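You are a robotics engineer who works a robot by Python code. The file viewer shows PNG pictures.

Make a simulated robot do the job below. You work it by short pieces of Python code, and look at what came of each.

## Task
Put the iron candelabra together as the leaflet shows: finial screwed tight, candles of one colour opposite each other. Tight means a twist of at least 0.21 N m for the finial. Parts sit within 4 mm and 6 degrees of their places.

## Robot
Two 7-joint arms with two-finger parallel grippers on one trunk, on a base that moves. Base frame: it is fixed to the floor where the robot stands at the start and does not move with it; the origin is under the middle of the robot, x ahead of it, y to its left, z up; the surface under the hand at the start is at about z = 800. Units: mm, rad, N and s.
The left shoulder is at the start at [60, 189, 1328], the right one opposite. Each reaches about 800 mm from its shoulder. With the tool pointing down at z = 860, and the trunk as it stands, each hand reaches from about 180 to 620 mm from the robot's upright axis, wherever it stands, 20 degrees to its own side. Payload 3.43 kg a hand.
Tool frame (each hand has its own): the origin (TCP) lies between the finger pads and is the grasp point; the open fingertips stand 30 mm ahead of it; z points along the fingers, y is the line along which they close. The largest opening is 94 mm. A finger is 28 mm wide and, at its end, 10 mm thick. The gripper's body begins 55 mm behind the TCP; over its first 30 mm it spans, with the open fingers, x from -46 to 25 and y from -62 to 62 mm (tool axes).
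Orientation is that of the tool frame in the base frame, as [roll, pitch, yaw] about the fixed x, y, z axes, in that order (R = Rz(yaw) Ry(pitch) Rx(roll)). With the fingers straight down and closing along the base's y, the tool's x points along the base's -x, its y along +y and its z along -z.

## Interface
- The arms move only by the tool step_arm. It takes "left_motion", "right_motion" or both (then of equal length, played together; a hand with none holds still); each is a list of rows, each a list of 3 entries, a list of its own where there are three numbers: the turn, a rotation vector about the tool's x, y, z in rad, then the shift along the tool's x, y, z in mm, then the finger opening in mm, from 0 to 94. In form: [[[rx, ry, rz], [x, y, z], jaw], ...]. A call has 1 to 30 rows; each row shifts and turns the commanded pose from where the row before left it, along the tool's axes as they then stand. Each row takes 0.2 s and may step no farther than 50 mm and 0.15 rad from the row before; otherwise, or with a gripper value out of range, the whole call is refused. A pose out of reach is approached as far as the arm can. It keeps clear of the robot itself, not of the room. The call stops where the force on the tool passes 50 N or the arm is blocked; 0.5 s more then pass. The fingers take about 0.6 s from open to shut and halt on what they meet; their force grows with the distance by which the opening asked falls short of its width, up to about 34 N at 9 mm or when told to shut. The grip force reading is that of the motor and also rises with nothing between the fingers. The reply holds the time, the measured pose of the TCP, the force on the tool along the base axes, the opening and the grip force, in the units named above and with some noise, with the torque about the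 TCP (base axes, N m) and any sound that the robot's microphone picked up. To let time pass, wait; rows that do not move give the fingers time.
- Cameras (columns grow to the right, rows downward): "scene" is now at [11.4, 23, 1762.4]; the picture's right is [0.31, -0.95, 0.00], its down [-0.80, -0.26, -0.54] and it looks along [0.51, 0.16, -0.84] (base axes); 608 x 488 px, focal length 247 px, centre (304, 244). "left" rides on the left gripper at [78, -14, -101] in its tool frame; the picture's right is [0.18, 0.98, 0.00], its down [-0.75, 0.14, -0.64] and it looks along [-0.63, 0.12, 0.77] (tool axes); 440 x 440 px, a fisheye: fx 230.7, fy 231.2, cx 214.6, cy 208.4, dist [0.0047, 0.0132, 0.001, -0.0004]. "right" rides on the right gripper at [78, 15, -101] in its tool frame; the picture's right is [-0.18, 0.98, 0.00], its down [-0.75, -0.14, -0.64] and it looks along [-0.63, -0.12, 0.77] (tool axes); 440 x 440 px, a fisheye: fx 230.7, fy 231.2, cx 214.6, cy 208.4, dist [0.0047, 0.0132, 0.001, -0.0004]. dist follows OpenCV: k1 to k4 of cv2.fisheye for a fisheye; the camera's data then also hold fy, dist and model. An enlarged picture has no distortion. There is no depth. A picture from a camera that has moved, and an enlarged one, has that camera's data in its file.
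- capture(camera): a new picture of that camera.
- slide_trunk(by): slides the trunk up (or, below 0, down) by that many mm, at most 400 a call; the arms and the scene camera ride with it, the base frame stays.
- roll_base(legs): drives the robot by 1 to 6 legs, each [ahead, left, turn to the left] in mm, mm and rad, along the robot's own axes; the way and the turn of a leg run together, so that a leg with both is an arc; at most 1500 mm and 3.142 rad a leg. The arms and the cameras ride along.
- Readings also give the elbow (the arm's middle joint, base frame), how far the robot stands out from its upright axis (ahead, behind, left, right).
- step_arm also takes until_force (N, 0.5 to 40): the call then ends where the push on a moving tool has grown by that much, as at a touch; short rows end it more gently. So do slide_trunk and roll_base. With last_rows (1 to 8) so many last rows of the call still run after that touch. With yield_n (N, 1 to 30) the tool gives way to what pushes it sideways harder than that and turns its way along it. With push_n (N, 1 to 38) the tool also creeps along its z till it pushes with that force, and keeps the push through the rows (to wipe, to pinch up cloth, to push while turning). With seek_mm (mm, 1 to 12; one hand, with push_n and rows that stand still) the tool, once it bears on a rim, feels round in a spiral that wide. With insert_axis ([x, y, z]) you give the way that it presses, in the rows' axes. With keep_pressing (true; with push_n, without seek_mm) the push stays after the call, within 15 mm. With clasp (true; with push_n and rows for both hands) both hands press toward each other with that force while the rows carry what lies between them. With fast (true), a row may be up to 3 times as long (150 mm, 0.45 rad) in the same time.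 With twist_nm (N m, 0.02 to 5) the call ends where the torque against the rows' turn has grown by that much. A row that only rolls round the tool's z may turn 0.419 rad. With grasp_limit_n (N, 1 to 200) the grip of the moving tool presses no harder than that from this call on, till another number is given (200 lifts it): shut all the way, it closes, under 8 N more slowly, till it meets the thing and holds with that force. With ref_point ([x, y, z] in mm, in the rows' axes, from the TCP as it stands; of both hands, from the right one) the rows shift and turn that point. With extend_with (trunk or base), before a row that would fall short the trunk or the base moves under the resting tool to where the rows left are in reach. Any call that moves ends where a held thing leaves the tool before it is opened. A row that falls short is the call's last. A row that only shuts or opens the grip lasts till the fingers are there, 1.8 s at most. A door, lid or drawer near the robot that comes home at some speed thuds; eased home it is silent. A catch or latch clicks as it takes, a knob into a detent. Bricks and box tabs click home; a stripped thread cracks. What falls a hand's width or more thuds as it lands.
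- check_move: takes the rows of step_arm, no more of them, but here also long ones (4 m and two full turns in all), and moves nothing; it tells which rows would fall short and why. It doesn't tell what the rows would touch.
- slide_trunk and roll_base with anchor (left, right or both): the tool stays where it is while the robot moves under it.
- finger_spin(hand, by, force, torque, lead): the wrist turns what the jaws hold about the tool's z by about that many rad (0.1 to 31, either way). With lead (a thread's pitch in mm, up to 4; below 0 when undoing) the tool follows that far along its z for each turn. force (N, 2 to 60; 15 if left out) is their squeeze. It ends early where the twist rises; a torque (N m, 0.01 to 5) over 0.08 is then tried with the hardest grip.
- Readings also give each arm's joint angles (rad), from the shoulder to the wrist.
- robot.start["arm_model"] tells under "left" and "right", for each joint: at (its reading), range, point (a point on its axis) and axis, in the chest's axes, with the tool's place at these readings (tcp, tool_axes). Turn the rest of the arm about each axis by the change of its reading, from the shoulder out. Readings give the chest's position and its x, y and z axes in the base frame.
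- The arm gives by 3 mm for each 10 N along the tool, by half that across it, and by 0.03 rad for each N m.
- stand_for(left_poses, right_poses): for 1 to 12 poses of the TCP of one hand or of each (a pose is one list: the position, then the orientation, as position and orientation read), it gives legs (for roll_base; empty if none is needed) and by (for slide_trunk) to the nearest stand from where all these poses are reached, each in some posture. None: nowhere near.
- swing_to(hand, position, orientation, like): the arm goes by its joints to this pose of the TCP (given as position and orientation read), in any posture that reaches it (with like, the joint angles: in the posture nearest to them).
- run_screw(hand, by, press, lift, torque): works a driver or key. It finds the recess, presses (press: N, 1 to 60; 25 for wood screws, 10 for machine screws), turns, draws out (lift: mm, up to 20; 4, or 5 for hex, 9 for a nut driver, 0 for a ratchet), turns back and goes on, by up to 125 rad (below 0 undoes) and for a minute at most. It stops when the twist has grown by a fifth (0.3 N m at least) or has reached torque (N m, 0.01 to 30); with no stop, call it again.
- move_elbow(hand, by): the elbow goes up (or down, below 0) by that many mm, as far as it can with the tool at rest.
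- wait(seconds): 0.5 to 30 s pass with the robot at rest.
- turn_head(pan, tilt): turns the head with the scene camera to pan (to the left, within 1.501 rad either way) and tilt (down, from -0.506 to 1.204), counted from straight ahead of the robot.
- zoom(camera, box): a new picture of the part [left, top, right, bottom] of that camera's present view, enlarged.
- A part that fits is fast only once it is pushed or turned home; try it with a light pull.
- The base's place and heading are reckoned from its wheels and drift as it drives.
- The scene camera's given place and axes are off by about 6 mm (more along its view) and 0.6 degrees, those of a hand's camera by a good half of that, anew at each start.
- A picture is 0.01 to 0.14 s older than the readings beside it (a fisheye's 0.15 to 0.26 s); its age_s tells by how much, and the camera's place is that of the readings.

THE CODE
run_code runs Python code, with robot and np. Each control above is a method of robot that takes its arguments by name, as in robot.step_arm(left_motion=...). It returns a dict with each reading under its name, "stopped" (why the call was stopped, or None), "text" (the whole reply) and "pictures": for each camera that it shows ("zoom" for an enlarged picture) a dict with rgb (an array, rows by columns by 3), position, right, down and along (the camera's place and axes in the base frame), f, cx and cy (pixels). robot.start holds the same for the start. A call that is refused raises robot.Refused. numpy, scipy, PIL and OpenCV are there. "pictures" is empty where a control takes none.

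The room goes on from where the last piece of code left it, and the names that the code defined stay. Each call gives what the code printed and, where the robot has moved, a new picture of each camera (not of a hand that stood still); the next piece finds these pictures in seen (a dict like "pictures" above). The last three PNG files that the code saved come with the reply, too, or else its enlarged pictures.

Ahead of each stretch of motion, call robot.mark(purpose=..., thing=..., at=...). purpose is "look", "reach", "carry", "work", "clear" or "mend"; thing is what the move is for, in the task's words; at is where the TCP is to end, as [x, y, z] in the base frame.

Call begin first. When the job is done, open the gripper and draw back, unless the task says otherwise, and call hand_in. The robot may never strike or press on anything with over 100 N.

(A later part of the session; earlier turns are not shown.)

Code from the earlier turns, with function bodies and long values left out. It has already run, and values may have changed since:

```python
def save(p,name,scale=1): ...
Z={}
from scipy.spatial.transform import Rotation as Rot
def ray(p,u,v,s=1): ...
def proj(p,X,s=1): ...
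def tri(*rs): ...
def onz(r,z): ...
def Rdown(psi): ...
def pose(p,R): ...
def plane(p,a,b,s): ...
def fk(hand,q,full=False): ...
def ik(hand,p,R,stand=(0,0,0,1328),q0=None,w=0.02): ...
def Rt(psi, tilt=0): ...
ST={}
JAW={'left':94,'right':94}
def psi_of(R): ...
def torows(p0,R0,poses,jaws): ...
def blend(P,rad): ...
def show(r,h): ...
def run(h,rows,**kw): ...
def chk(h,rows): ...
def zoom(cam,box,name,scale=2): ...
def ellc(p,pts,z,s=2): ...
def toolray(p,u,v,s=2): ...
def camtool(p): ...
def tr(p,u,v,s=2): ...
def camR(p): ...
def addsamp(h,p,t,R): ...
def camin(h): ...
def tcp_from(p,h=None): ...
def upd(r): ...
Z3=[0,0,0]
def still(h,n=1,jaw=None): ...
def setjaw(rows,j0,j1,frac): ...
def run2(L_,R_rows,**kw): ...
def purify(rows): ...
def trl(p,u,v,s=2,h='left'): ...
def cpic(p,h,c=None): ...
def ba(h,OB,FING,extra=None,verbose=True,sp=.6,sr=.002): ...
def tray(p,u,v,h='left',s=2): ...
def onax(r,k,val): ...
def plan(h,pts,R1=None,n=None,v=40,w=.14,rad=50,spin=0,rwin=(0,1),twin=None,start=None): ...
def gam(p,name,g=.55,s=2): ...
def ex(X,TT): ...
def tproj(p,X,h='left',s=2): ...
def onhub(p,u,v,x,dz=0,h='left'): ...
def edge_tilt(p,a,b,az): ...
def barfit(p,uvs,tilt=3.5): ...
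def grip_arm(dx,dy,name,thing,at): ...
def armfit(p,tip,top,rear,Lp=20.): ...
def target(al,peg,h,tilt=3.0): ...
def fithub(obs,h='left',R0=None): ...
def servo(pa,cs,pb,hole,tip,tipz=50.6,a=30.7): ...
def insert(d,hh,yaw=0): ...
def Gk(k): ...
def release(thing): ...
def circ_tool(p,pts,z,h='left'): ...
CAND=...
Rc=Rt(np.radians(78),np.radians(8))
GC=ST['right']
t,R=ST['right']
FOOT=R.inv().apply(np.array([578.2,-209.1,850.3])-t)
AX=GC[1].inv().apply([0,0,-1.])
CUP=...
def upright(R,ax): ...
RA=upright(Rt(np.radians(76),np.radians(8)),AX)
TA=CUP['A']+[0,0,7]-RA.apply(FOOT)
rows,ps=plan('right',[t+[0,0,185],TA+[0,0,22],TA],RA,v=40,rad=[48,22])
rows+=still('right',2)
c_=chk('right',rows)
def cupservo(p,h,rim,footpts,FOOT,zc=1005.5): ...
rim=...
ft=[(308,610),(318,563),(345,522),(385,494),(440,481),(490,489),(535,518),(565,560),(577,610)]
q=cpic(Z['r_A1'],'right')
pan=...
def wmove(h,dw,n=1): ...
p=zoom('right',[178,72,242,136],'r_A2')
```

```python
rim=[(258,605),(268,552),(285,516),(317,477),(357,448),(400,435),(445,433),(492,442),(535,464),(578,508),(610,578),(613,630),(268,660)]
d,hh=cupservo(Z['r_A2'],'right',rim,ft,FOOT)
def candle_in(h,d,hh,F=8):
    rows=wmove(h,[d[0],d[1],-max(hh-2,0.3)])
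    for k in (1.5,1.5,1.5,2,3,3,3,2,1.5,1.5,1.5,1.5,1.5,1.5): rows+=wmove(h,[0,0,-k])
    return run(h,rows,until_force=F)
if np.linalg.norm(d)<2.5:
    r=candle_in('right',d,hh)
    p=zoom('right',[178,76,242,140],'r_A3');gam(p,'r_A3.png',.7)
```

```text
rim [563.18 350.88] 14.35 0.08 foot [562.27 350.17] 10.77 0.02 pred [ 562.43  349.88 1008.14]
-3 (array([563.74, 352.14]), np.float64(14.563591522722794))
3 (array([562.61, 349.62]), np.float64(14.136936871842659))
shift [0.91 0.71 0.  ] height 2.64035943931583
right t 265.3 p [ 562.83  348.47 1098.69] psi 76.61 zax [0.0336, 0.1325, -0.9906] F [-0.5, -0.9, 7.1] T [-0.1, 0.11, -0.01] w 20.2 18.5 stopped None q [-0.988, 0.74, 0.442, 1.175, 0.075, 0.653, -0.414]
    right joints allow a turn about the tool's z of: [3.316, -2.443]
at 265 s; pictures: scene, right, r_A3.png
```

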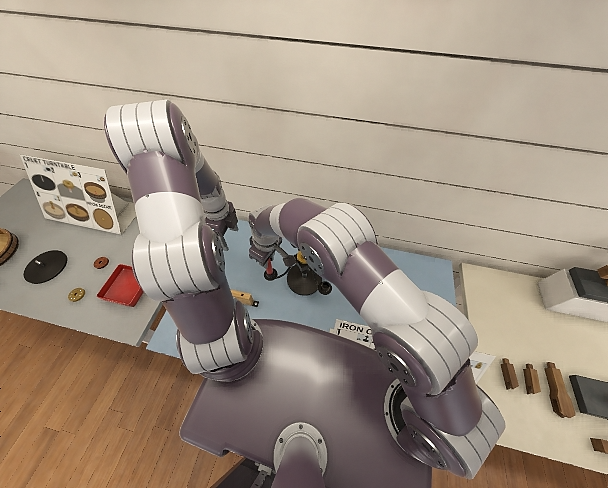

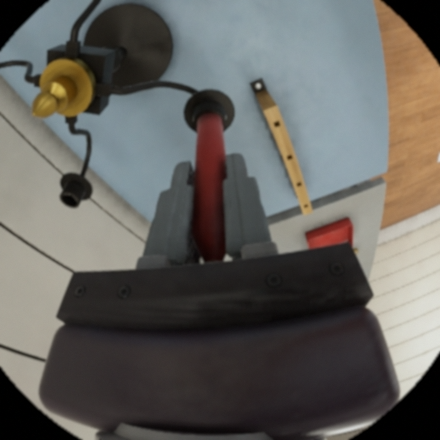

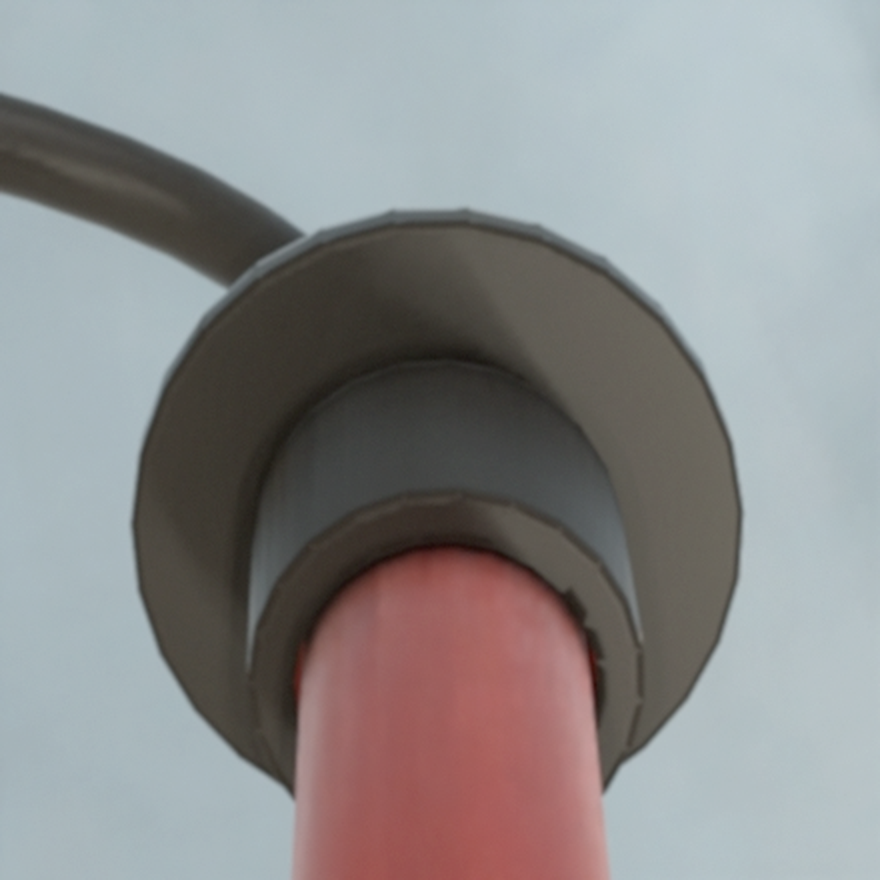

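```python
robot.mark(purpose='work',thing='first red candle',at=[562,349,1098])
z0=ST['right'][0][2]
r=run('right',wmove('right',[0,0,-2],2)+still('right',2));print(z0-ST['right'][0][2],r.get('right_mean force'))
p=zoom('right',[178,76,242,140],'r_A4');gam(p,'r_A4.png',.7)
```

```text
right t 266.2 p [ 562.12  349.48 1098.33] psi 76.63 zax [0.0372, 0.1334, -0.9904] F [-1.1, -1.1, 11.4] T [-0.16, 0.01, 0.02] w 20.2 18.5 stopped None q [-0.99, 0.742, 0.443, 1.175, 0.07, 0.649, -0.407]
    right joints allow a turn about the tool's z of: [3.316, -2.443]
0.3593211789054749 [-0.83, -1.1, 10.78]
at 266 s; pictures: scene, r_A4.png
```

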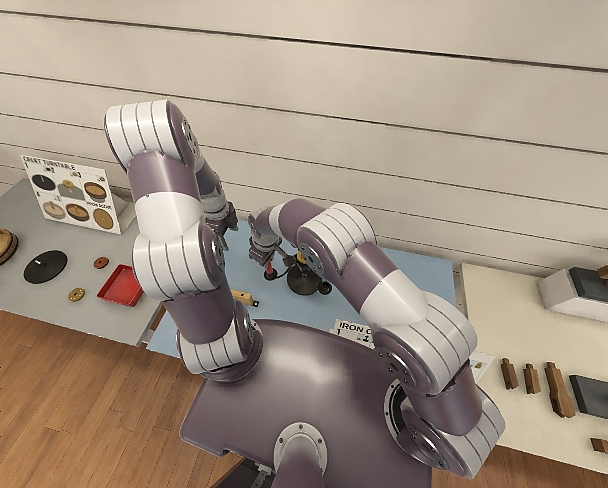

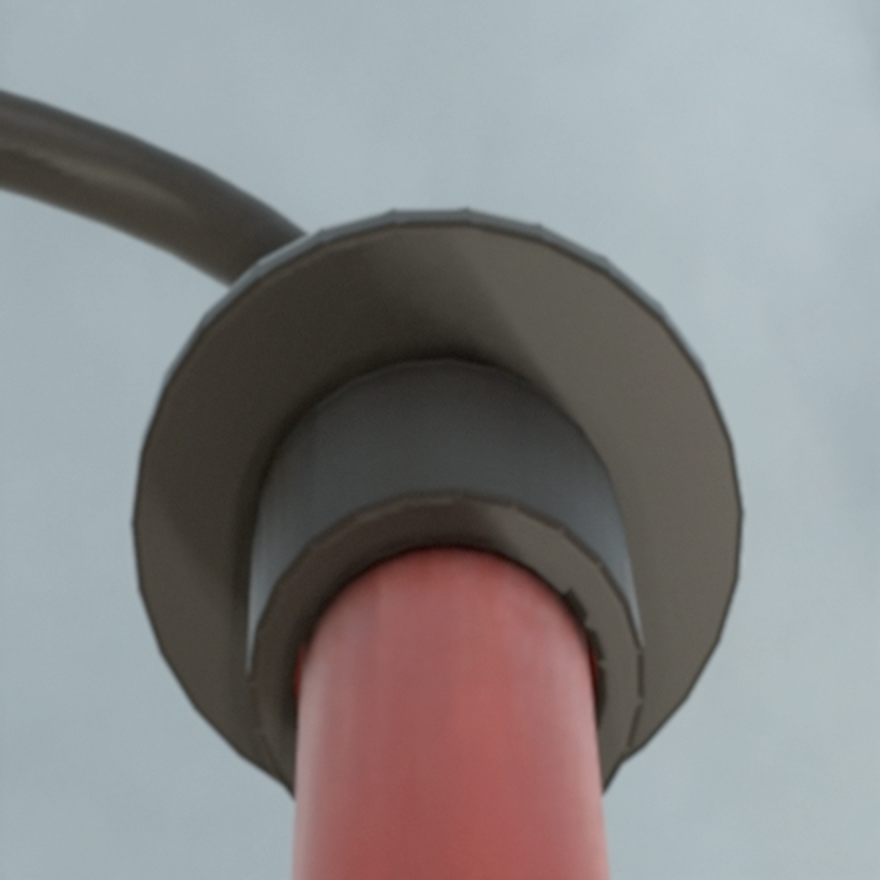

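```python
robot.mark(purpose='clear',thing='first red candle',at=[553,300,1140])
rows=wmove('right',[0,0,4.2]);rows+=[[Z3,Z3,44],[Z3,Z3,44]]
r=run('right',rows)
t,R=ST['right']
CAND['r2']=np.array([580.7,-271.3,955.5]);tg=CAND['r2']+[0,0,42]
rows,ps=plan('right',[t+[-13,-55,35],tg+[6,0,135],tg],Rc,v=42,rad=[25,70],rwin=(.2,.8))
rows+=still('right',2)
c_=chk('right',rows+[[Z3,[10,0,75],44]]);print(len(rows),c_);print([np.round(x[0]).tolist() for x in ps])
if c_.startswith('every'):
    robot.mark(purpose='reach',thing='second red candle',at=[581,-271,922])
    r=run('right',rows)
    p=zoom('right',[150,60,280,190],'r_c2')
    p=zoom('scene',[240,210,360,310],'s_c2',1.6);gam(p,'s_c2.png',.7)
```

```text
right t 267.1 p [ 561.8   347.34 1098.61] psi 76.59 zax [0.0352, 0.1409, -0.9894] F [-1.1, -0.2, -0.3] T [0.0, -0.03, 0.03] w 44.3 0.0 stopped None q [-0.986, 0.73, 0.45, 1.187, 0.084, 0.635, -0.422]
    right joints allow a turn about the tool's z of: [3.316, -2.443]
24 every row is in reach
[[561.0, 343.0, 1101.0], [558.0, 332.0, 1109.0], [553.0, 312.0, 1121.0], [550.0, 281.0, 1133.0], [552.0, 240.0, 1134.0], [555.0, 198.0, 1133.0], [558.0, 156.0, 1133.0], [561.0, 114.0, 1133.0], [564.0, 72.0, 1133.0], [566.0, 31.0, 1133.0], [569.0, -11.0, 1133.0], [572.0, -53.0, 1133.0], [575.0, -95.0, 1133.0], [578.0, -137.0, 1133.0], [580.0, -179.0, 1133.0], [583.0, -221.0, 1131.0], [585.0, -257.0, 1112.0], [584.0, -271.0, 1074.0], [583.0, -271.0, 1040.0], [582.0, -271.0, 1017.0], [581.0, -271.0, 1002.0], [581.0, -271.0, 998.0]]
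right t 272.6 p [ 579.95 -269.81  998.24] psi 77.84 zax [0.0292, 0.1326, -0.9907] F [-0.5, -0.2, 0.3] T [-0.02, -0.02, 0.03] w 44.3 0.0 stopped None q [0.637, 0.529, 0.923, 1.381, 0.335, 0.386, -2.318]
    right joints allow a turn about the tool's z of: [5.585, -0.698]
at 273 s; pictures: scene, right, r_c2.png, s_c2.png
```

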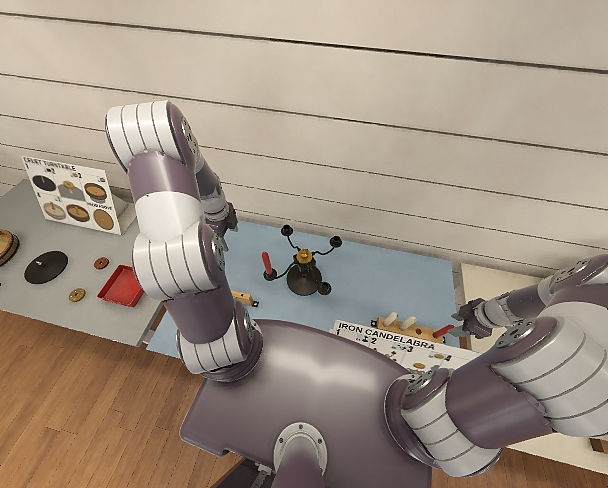

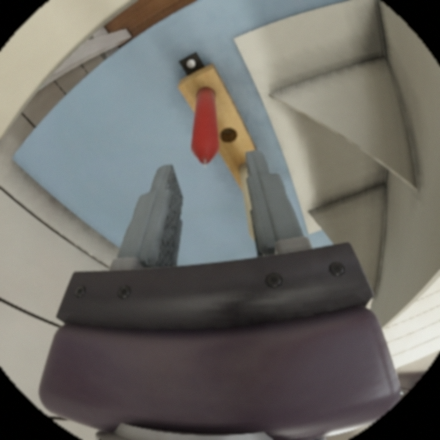

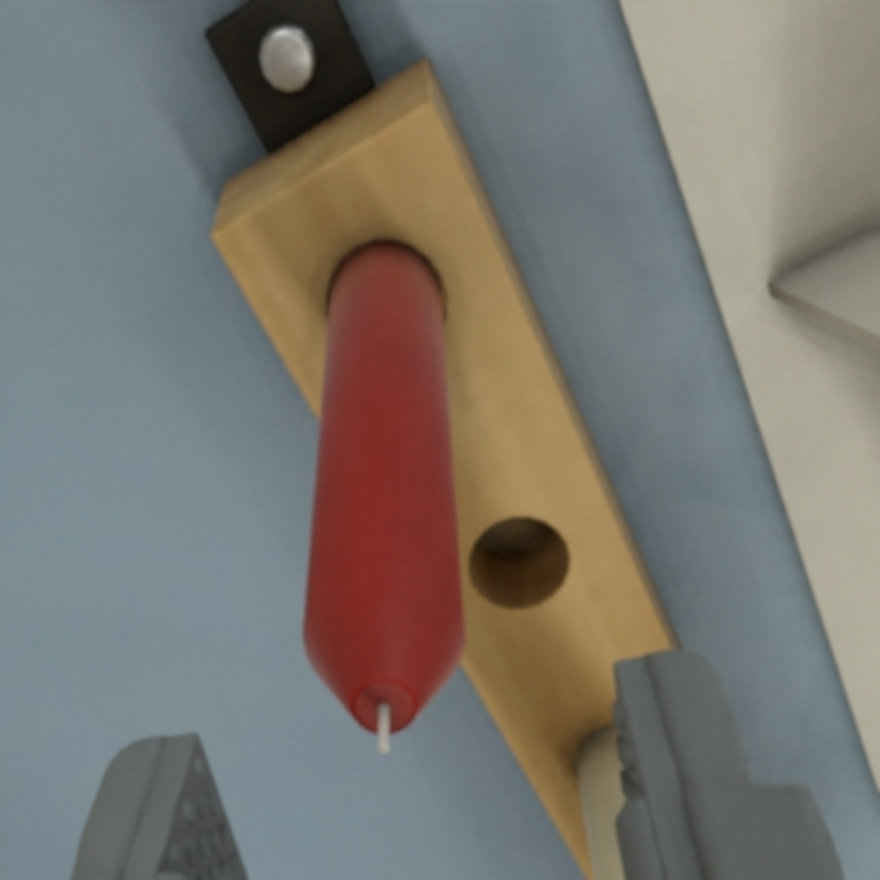

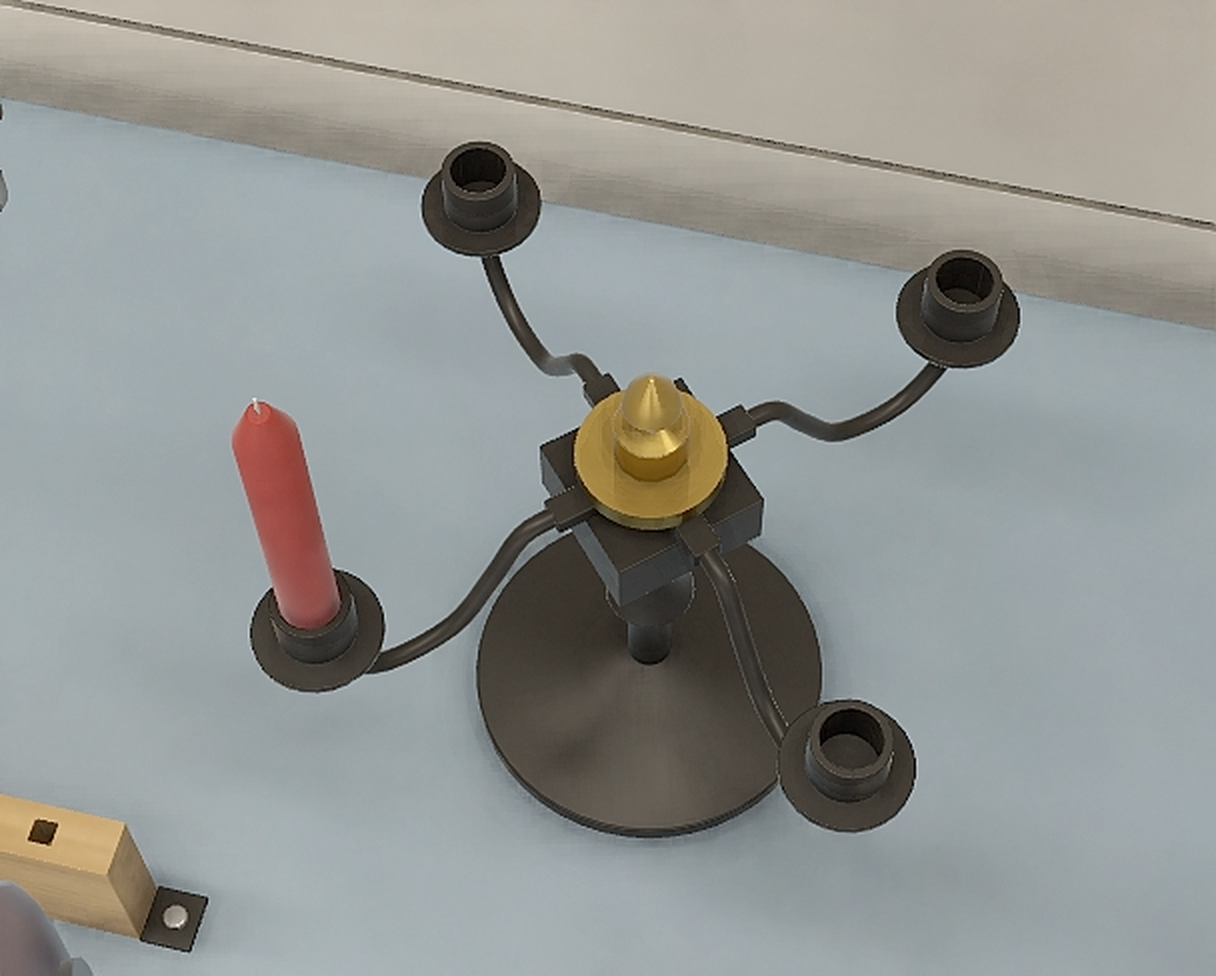

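```python
q2=cpic(Z['r_c2'],'right');top=onz(ray(q2,384,705,2),955.5)
print(top,ellc(q2,[(327,300),(342,262),(385,239),(428,256),(446,300)],830),onz(ray(q2,519,562,2),830))
g=np.r_[top[:2],921.5]
rows,ps=plan('right',[g+[0,0,45],g],Rc,v=22,rad=15)
rows+=still('right',1)
r=run('right',rows)
p=zoom('right',[140,75,290,225],'r_c2f')
```

```text
[ 583.7  -271.13  955.5 ] (array([ 583.71, -270.72]), np.float64(10.997652462338714), np.float64(0.12952604038546192)) [ 579.1  -211.97  830.  ]
right t 274.0 p [ 581.36 -271.81  921.5 ] psi 77.84 zax [0.028, 0.1348, -0.9905] F [-0.2, 0.2, -0.6] T [-0.01, 0.0, -0.02] w 44.3 0.1 stopped None q [0.637, 0.785, 0.946, 1.168, 0.403, 0.323, -2.389]
    right joints allow a turn about the tool's z of: [5.76, -0.698]
at 274 s; pictures: scene, right, r_c2f.png
```

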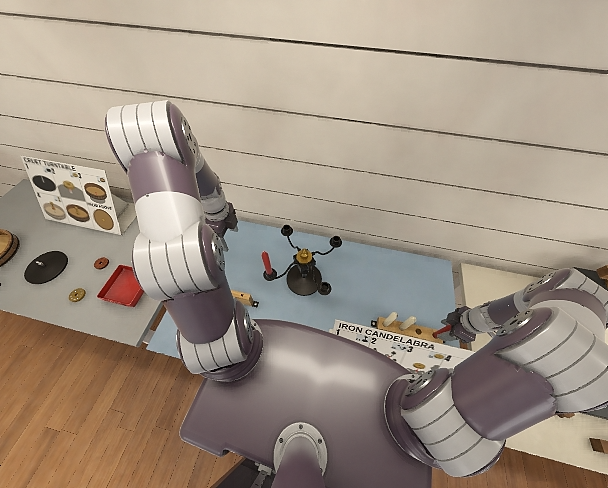

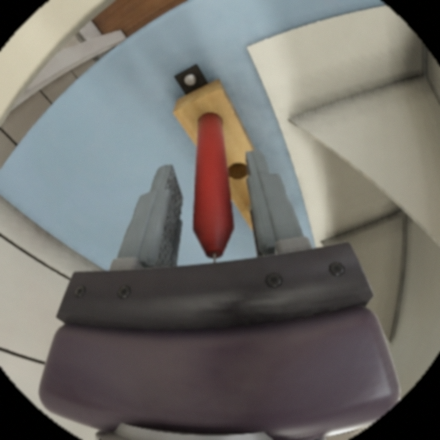

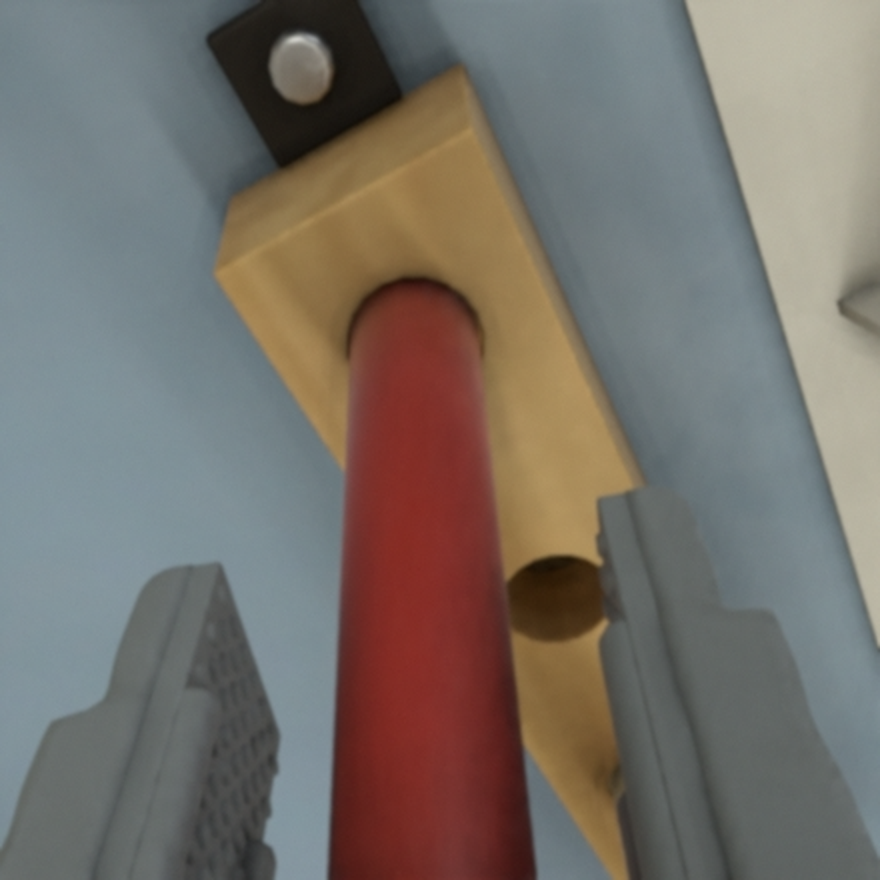

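```python
r=run('right',[[Z3,[0,0.3,0],0],[Z3,Z3,0]])
GC=ST['right']
if 19<r['right_width']<22:
    robot.mark(purpose='carry',thing='second red candle',at=[762,163,1099])
    up=ST['right'][1].inv().apply([0,0,1.])
    r=run('right',[[Z3,[float(a) for a in up*k],0] for k in (3,6,10,12,10)],until_force=12)
    AX=GC[1].inv().apply([0,0,-1.]);FOOT=np.array([15.7,-0.5,115.2])
    t,R=ST['right']
    RC_=upright(Rt(np.radians(45),np.radians(8)),AX)
    TC=CUP['C']+[0,0,7]-RC_.apply(FOOT)
    rows,ps=plan('right',[t+[6,0,180],TC+[0,0,18],TC],RC_,v=40,rad=[60,18],rwin=(.35,.85))
    rows+=still('right',2)
    c_=chk('right',rows);print(len(rows),c_);print([np.round(x[0]).tolist() for x in ps])
    if c_.startswith('every') and not r['stopped']:
        r=run('right',rows)
        p=zoom('right',[178,72,242,136],'r_C1');gam(p,'r_C1.png',.7)
```

```text
right t 275.3 p [ 582.98 -271.7   921.36] psi 77.74 zax [0.0314, 0.14, -0.9897] F [0.7, -0.5, -0.3] T [0.01, 0.01, 0.0] w 20.1 19.0 stopped None q [0.641, 0.787, 0.951, 1.159, 0.419, 0.332, -2.409]
    right joints allow a turn about the tool's z of: [5.76, -0.698]
right t 277.5 p [ 581.82 -270.07  963.91] psi 77.85 zax [0.0311, 0.1406, -0.9896] F [0.5, -0.5, -0.8] T [-0.02, 0.02, 0.01] w 20.1 18.8 stopped None q [0.639, 0.644, 0.946, 1.271, 0.379, 0.365, -2.365]
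    right joints allow a turn about the tool's z of: [5.585, -0.698]
22 every row is in reach
[[582.0, -270.0, 969.0], [582.0, -270.0, 984.0], [583.0, -270.0, 1009.0], [584.0, -270.0, 1043.0], [586.0, -270.0, 1083.0], [590.0, -262.0, 1121.0], [603.0, -232.0, 1142.0], [618.0, -195.0, 1144.0], [633.0, -158.0, 1145.0], [647.0, -121.0, 1145.0], [662.0, -84.0, 1145.0], [677.0, -48.0, 1145.0], [692.0, -11.0, 1146.0], [707.0, 26.0, 1146.0], [721.0, 63.0, 1146.0], [736.0, 100.0, 1146.0], [749.0, 132.0, 1147.0], [758.0, 155.0, 1145.0], [762.0, 163.0, 1134.0], [762.0, 164.0, 1129.0]]
right t 282.6 p [ 762.62  162.32 1126.43] psi 45.18 zax [0.0994, 0.0946, -0.9905] F [-0.1, 0.2, -0.8] T [0.0, 0.02, -0.01] w 20.1 17.9 stopped None q [-0.464, 0.763, 0.433, 1.033, 0.061, 0.78, -0.372]
    right joints allow a turn about the tool's z of: [3.316, -2.618]
at 283 s; pictures: scene, right, r_C1.png
```

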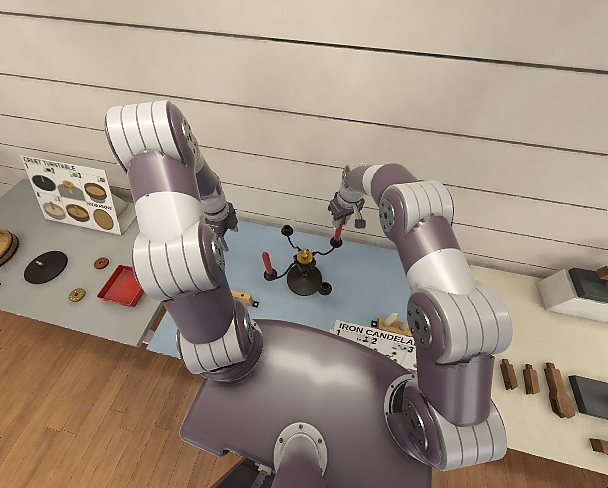

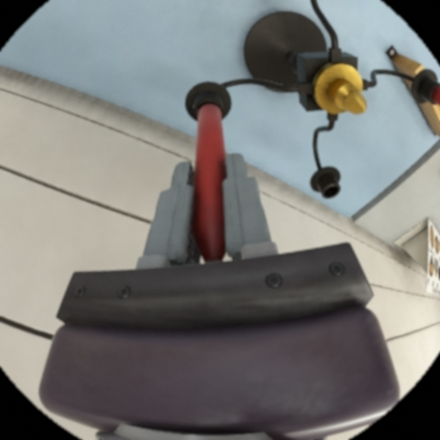

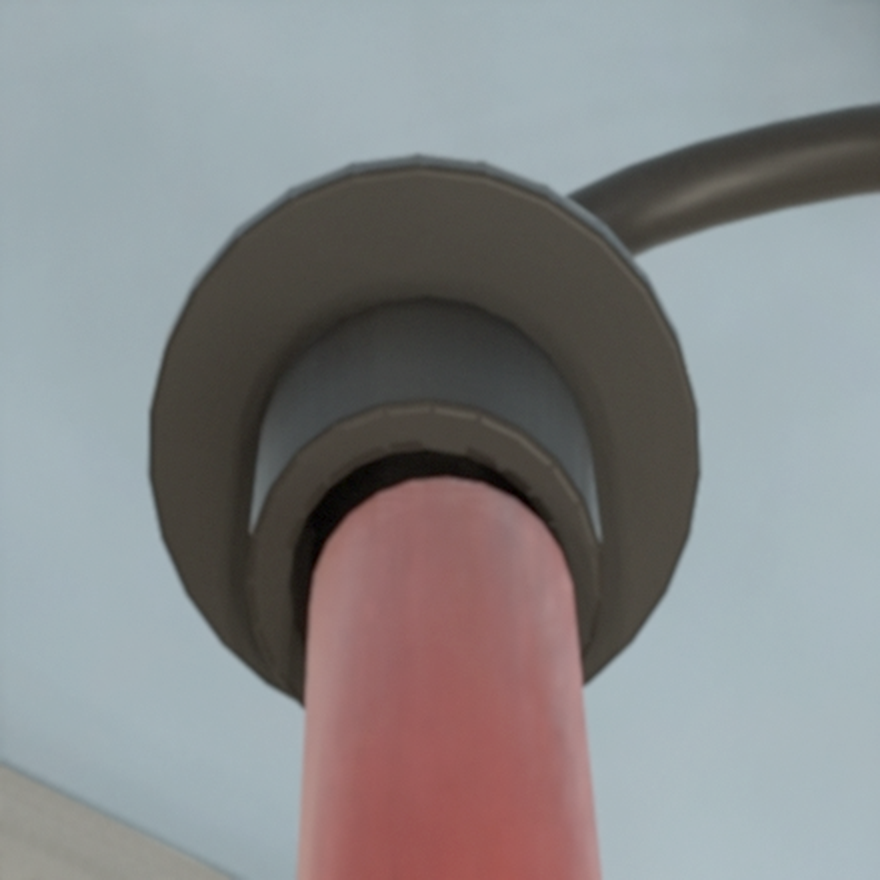

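```python
rim=[(248,575),(256,522),(278,480),(305,446),(340,421),(385,404),(433,401),(480,411),(520,432),(553,460),(583,500),(600,560),(592,640),(255,630)]
ft=[(308,605),(316,562),(338,524),(375,493),(415,478),(455,476),(495,487),(535,513),(565,555),(577,605)]
d,hh=cupservo(Z['r_C1'],'right',rim,ft,FOOT)
if np.linalg.norm(d)<2.5:
    r=candle_in('right',d,hh)
    p=zoom('right',[178,76,242,140],'r_C2');gam(p,'r_C2.png',.7)
```

```text
rim [764.72 161.27] 14.44 0.07 foot [763.97 162.47] 10.81 0.01 pred [ 763.48  161.84 1010.16]
-3 (array([765.83, 162.01]), np.float64(14.647713726262456))
3 (array([763.6 , 160.53]), np.float64(14.224982803766293))
shift [ 0.74 -1.2   0.  ] height 4.664641463650469
right t 286.0 p [ 762.82  161.23 1100.12] psi 45.24 zax [0.0967, 0.0979, -0.9905] F [-1.4, 0.1, 6.9] T [0.05, 0.12, -0.02] w 20.1 18.4 stopped None q [-0.461, 0.819, 0.442, 1.009, 0.068, 0.74, -0.382]
    right joints allow a turn about the tool's z of: [3.316, -2.618]
at 286 s; pictures: scene, right, r_C2.png
```

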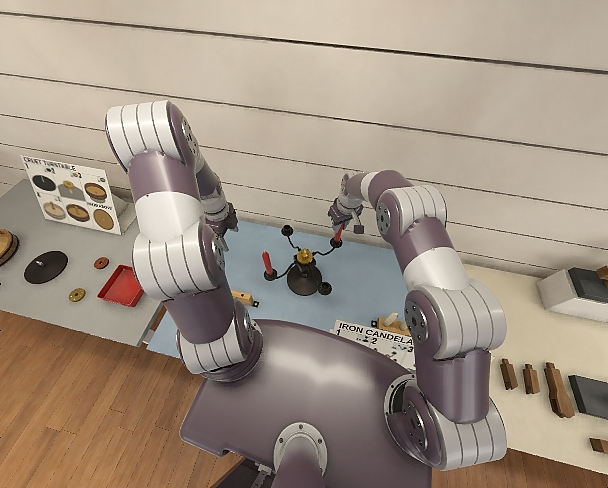

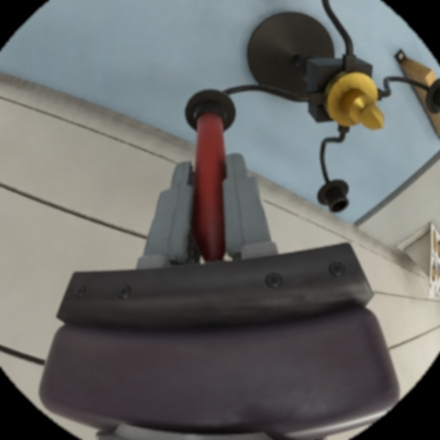

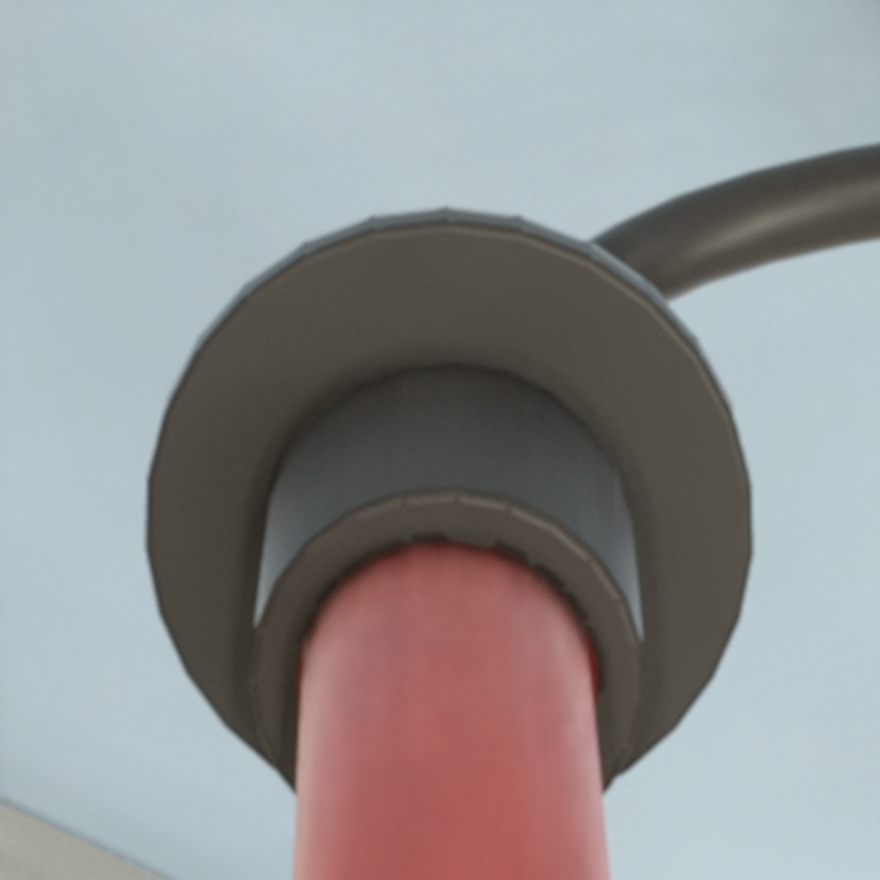

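```python
robot.mark(purpose='clear',thing='second red candle',at=[560,-400,1190])
rows=wmove('right',[0,0,2.8]);rows+=[[Z3,Z3,44],[Z3,Z3,44]]
r=run('right',rows)
t,R=ST['right']
rows,ps=plan('right',[t+[-42,-42,40],(560,-400,1190)],Rdown(np.radians(0)),v=45,rad=25,rwin=(.3,.95))
rows=setjaw(rows,44,94,.5)
c_=chk('right',rows);print(len(rows),c_);print([np.round(x[0]).tolist() for x in ps][:7])
if c_.startswith('every'):
    r=run('right',rows)
    t,R=ST['left']
    Rl=Rt(np.radians(-80),np.radians(8));CAND['w2']=np.array([572.5,-151.5,955.5]);tg=CAND['w2']+[0,0,43]
    rows,ps=plan('left',[t+[0,-35,85],(585,260,1212),tg+[6,10,135],tg],Rl,v=42,rad=[45,60,70],rwin=(.3,.7))
    rows=setjaw(rows,68,44,.5)+still('left',2,44)
    c_=chk('left',rows+[[Z3,[10,0,75],44]]);print(len(rows),c_);print([np.round(x[0]).tolist() for x in ps])
```

```text
right t 287.1 p [ 761.86  163.16 1098.09] psi 45.21 zax [0.0944, 0.0965, -0.9908] F [0.5, 0.7, 0.0] T [0.01, -0.03, -0.01] w 44.2 0.0 stopped None q [-0.463, 0.817, 0.445, 1.012, 0.068, 0.738, -0.38]
    right joints allow a turn about the tool's z of: [3.316, -2.618]
18 every row is in reach
[[758.0, 160.0, 1101.0], [748.0, 149.0, 1111.0], [731.0, 131.0, 1128.0], [713.0, 98.0, 1140.0], [700.0, 57.0, 1144.0], [688.0, 16.0, 1149.0], [675.0, -25.0, 1153.0]]
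right t 291.7 p [ 558.4  -402.59 1189.17] psi -0.05 zax [0.0073, 0.0, -1.0] F [0.9, 0.2, 0.0] T [-0.02, 0.01, -0.01] w 93.9 0.1 stopped None q [0.864, 0.335, 0.541, 1.44, 0.01, 0.819, -0.876]
    right joints allow a turn about the tool's z of: [3.84, -2.094]
26 every row is in reach
[[591.0, 487.0, 1134.0], [591.0, 482.0, 1146.0], [591.0, 474.0, 1166.0], [590.0, 459.0, 1193.0], [590.0, 427.0, 1213.0], [589.0, 385.0, 1214.0], [587.0, 343.0, 1213.0], [586.0, 302.0, 1212.0], [585.0, 260.0, 1209.0], [584.0, 219.0, 1204.0], [584.0, 178.0, 1196.0], [583.0, 137.0, 1188.0], [582.0, 96.0, 1180.0], [582.0, 55.0, 1172.0], [581.0, 14.0, 1164.0], [580.0, -27.0, 1156.0], [580.0, -68.0, 1148.0], [579.0, -107.0, 1135.0], [577.0, -136.0, 1105.0], [576.0, -146.0, 1068.0], [574.0, -149.0, 1037.0], [573.0, -150.0, 1016.0], [573.0, -151.0, 1003.0], [572.0, -152.0, 998.0]]
at 292 s; pictures: scene, right
```

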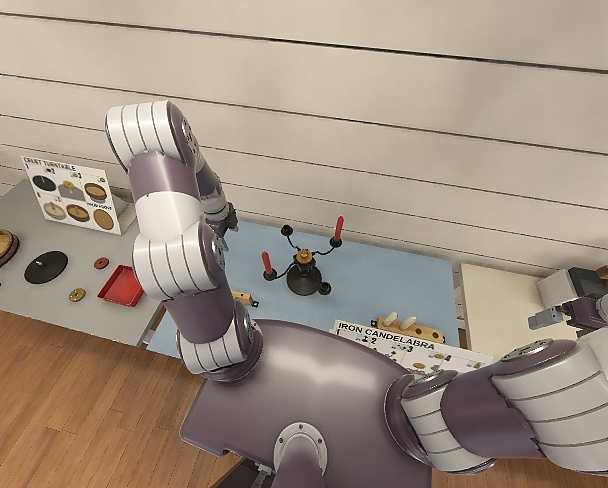

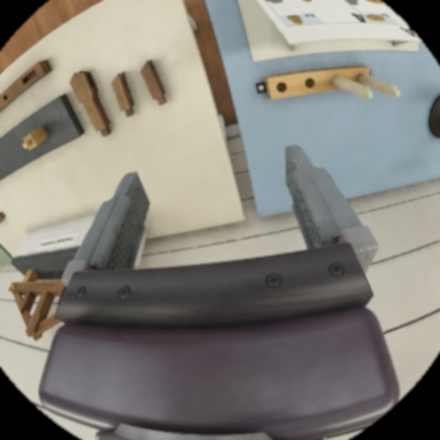

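```python
robot.mark(purpose='reach',thing='first white candle',at=[572.5,-151.5,922])
r=run('left',rows)
p=zoom('left',[150,60,280,190],'l_w2')
```

```text
left t 297.7 p [ 572.98 -149.45  996.59] psi -79.83 zax [0.0228, -0.1353, -0.9905] F [-0.4, 0.1, 0.4] T [-0.01, -0.01, 0.0] w 43.8 0.1 stopped None q [-0.976, 1.133, 0.239, 1.105, 0.112, 0.541, -0.504]
    left joints allow a turn about the tool's z of: [2.443, -3.491]
at 298 s; pictures: scene, left, l_w2.png
```

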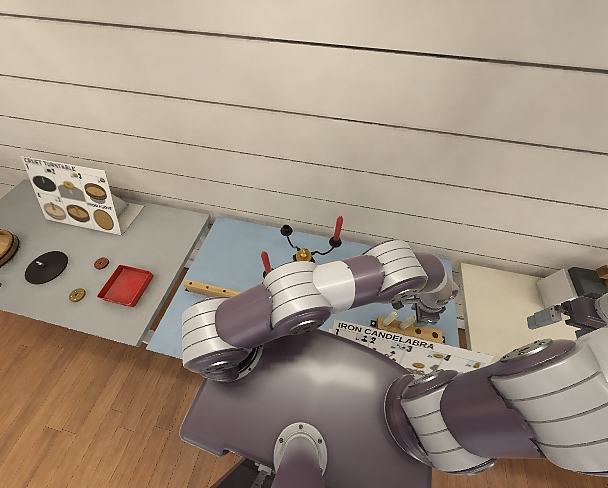

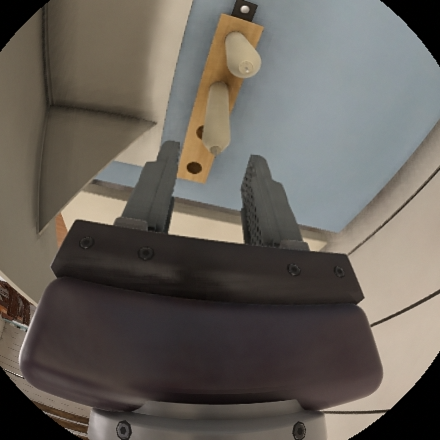

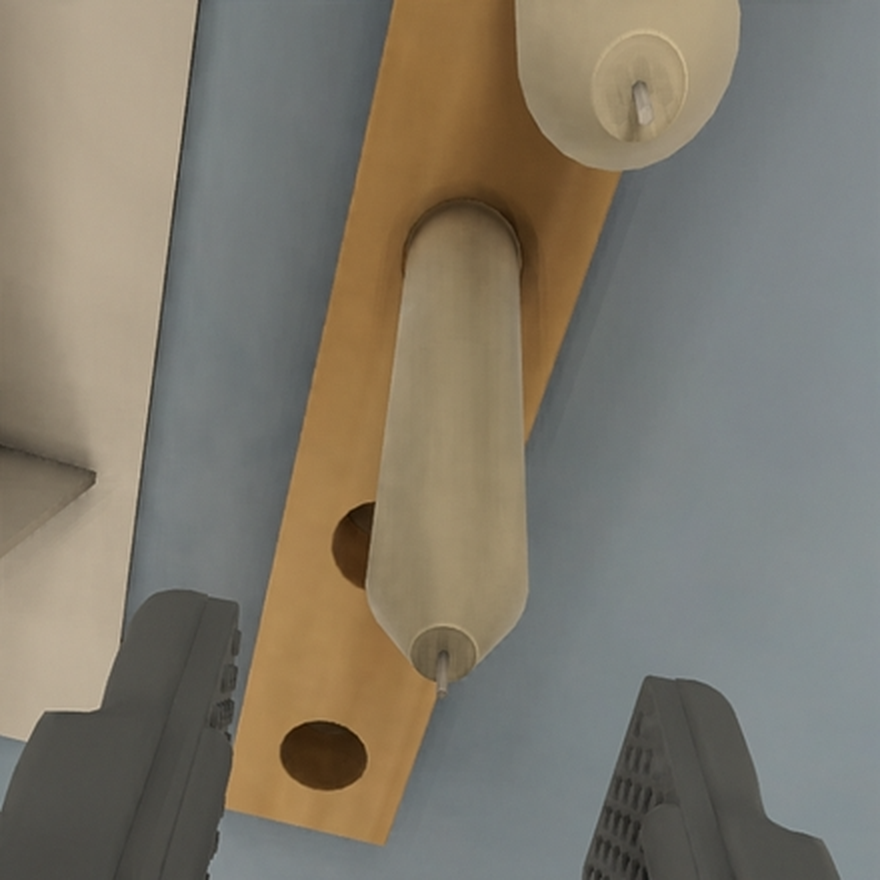

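```python
q2=cpic(Z['l_w2'],'left');top=onz(ray(q2,444,653,2),955.5);W1=onz(ray(q2,640,86,2),955.5)
print(top,W1,ellc(q2,[(402,265),(418,220),(465,197),(508,218),(524,265)],830),onz(ray(q2,323,755,2),830))
g=np.r_[top[:2],921.5]
rows,ps=plan('left',[g+[0,0,45],g],Rl,v=22,rad=15)
rows+=still('left',1)
r=run('left',rows)
p=zoom('left',[140,75,290,225],'l_w2f')
```

```text
[ 572.69 -147.91  955.5 ] [567.83 -88.49 955.5 ] (array([ 573.  , -148.18]), np.float64(11.285563281463853), np.float64(0.04995870481185018)) [ 582.36 -267.    830.  ]
left t 299.2 p [ 572.21 -148.21  922.5 ] psi -80.35 zax [0.0227, -0.1399, -0.9899] F [-0.1, 0.3, 0.4] T [-0.01, 0.01, -0.01] w 43.8 0.1 stopped None q [-0.97, 1.354, 0.227, 0.941, 0.129, 0.494, -0.536]
    left joints allow a turn about the tool's z of: [2.443, -3.491]
at 299 s; pictures: scene, left, l_w2f.png
```

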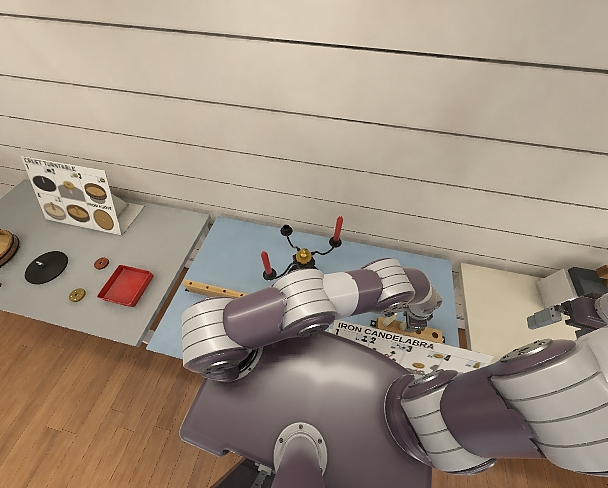

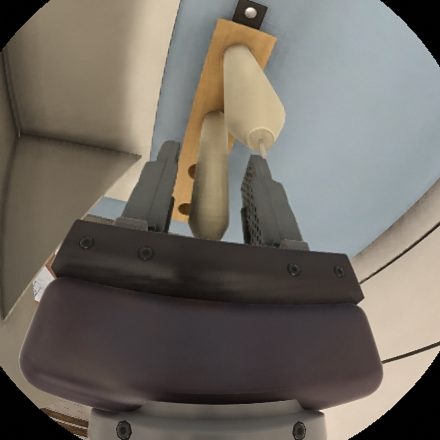

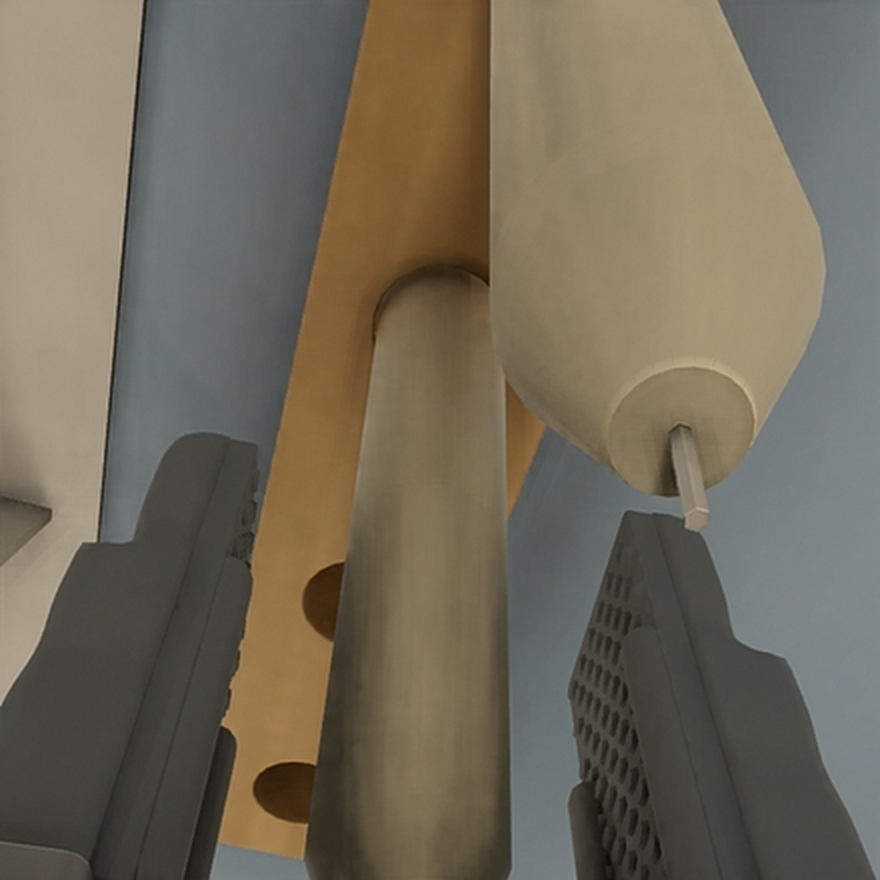

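```python
r=run('left',[[Z3,Z3,0],[Z3,Z3,0]],grasp_limit_n=20)
GC=ST['left']
if 19<r['left_width']<22:
    AX=GC[1].inv().apply([0,0,-1.]);FOOT=GC[1].inv().apply(np.array([572.8,-148.1,805.2])-GC[0]);FOOT[1]=-0.5;print(FOOT)
    robot.mark(purpose='carry',thing='first white candle',at=[755,357,1100])
    up=ST['left'][1].inv().apply([0,0,1.])
    r=run('left',[[Z3,[float(a) for a in up*k],0] for k in (3,6,10,12,10)],until_force=12)
    t,R=ST['left']
    RB=upright(Rt(np.radians(-40),np.radians(8)),AX)
    TB=CUP['B']+[0,0,7]-RB.apply(FOOT)
    rows,ps=plan('left',[t+[0,3,200],(712,210,1168),TB+[0,0,36],TB],RB,v=38,rad=[55,60,28],rwin=(.35,.85))
    rows+=still('left',2)
    c_=chk('left',rows);print(len(rows),c_);print([np.round(x[0]).tolist() for x in ps])
    if c_.startswith('every') and not r['stopped']:
        r=run('left',rows)
        p=zoom('left',[186,66,250,130],'l_B1');gam(p,'l_B1.png',.7)
```

```text
left t 300.8 p [ 572.8  -149.04  920.29] psi -80.40 zax [0.0246, -0.1376, -0.9902] F [0.6, 0.6, 0.6] T [0.03, -0.03, -0.01] w 20.9 18.2 stopped None q [-0.974, 1.356, 0.225, 0.939, 0.12, 0.492, -0.525]
    left joints allow a turn about the tool's z of: [2.443, -3.491]
[ 17.01  -0.5  113.83]
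left t 302.9 p [ 573.03 -149.59  963.17] psi -80.32 zax [0.0247, -0.1398, -0.9899] F [-0.6, -0.2, -0.4] T [0.05, 0.0, -0.01] w 20.8 17.8 stopped None q [-0.97, 1.222, 0.244, 1.035, 0.119, 0.511, -0.525]
    left joints allow a turn about the tool's z of: [2.443, -3.491]
27 every row is in reach
[[573.0, -150.0, 967.0], [573.0, -149.0, 978.0], [573.0, -149.0, 997.0], [573.0, -149.0, 1023.0], [573.0, -148.0, 1056.0], [573.0, -148.0, 1093.0], [574.0, -145.0, 1130.0], [582.0, -123.0, 1158.0], [595.0, -90.0, 1164.0], [609.0, -55.0, 1164.0], [622.0, -20.0, 1165.0], [636.0, 14.0, 1165.0], [649.0, 49.0, 1166.0], [663.0, 83.0, 1166.0], [676.0, 118.0, 1167.0], [690.0, 152.0, 1167.0], [703.0, 187.0, 1167.0], [715.0, 222.0, 1167.0], [726.0, 257.0, 1167.0], [737.0, 293.0, 1166.0], [746.0, 325.0, 1165.0], [754.0, 348.0, 1158.0], [756.0, 356.0, 1142.0], [756.0, 357.0, 1131.0], [756.0, 357.0, 1128.0]]
left t 308.4 p [ 754.88  357.98 1129.19] psi -39.94 zax [0.1125, -0.0839, -0.9901] F [-0.8, 0.9, 0.8] T [0.01, 0.0, 0.0] w 20.8 17.6 stopped None q [0.187, 0.639, 0.344, 1.449, 0.18, 0.621, -1.019]
    left joints allow a turn about the tool's z of: [1.92, -4.014]
at 308 s; pictures: scene, left, l_B1.png
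```

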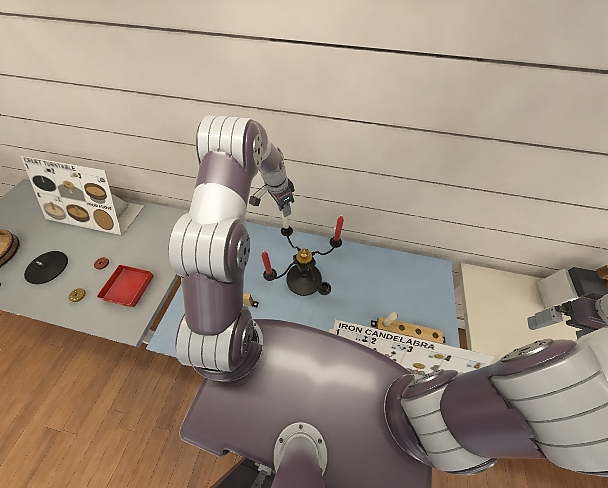

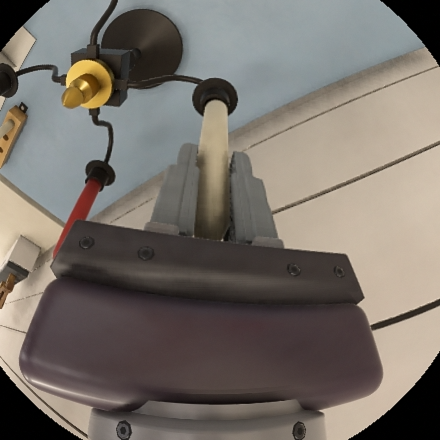

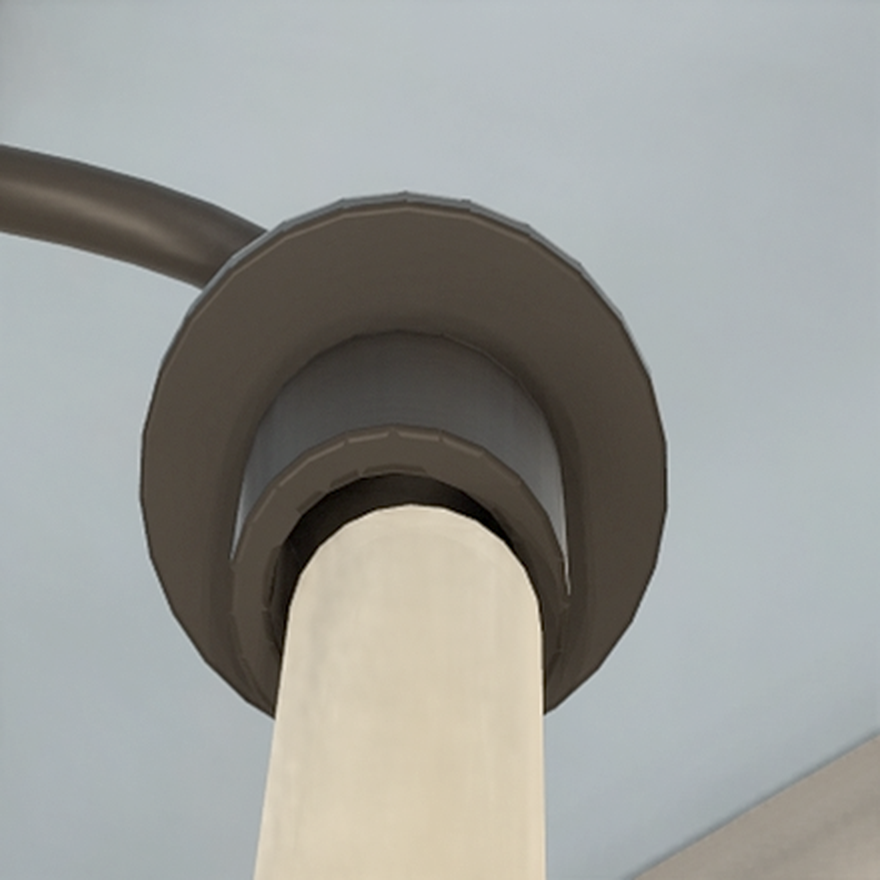

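```python
rim=[(230,605),(232,560),(246,517),(274,478),(308,449),(350,432),(393,425),(443,430),(485,447),(523,480),(550,520),(568,592),(560,660),(245,665)]
ft=[(288,615),(298,578),(322,543),(352,518),(385,506),(420,504),(455,511),(490,528),(520,560),(539,600)]
d,hh=cupservo(Z['l_B1'],'left',rim,ft,FOOT)
if np.linalg.norm(d)<2.5:
    r=candle_in('left',d,hh)
    p=zoom('left',[184,72,248,136],'l_B2');gam(p,'l_B2.png',.7)
```

```text
rim [756.77 354.75] 14.63 0.09 foot [756.45 356.62] 10.65 0.05 pred [ 754.46  358.87 1014.1 ]
-3 (array([757.88, 354.06]), np.float64(14.830645897860366))
3 (array([755.66, 355.45]), np.float64(14.419805974426653))
shift [ 0.32 -1.86  0.  ] height 8.599321647269562
left t 311.9 p [ 754.51  356.95 1101.45] psi -40.03 zax [0.1098, -0.0831, -0.9905] F [-0.1, -0.4, 1.6] T [-0.02, -0.04, 0.02] w 20.8 18.0 stopped stopped in row 15 (left hand): the force on the tool changed by as much as was asked; the commanded pose now lies on the row's line, as far along as the tool got q [0.182, 0.688, 0.367, 1.428, 0.192, 0.572, -1.03]
    left joints allow a turn about the tool's z of: [1.92, -4.014]
    stopped in row 15 (left hand): the force on the tool changed by as much as was asked; the commanded pose now lies on the row's line, as far along as the tool got
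at 312 s; pictures: scene, left, l_B2.png
```

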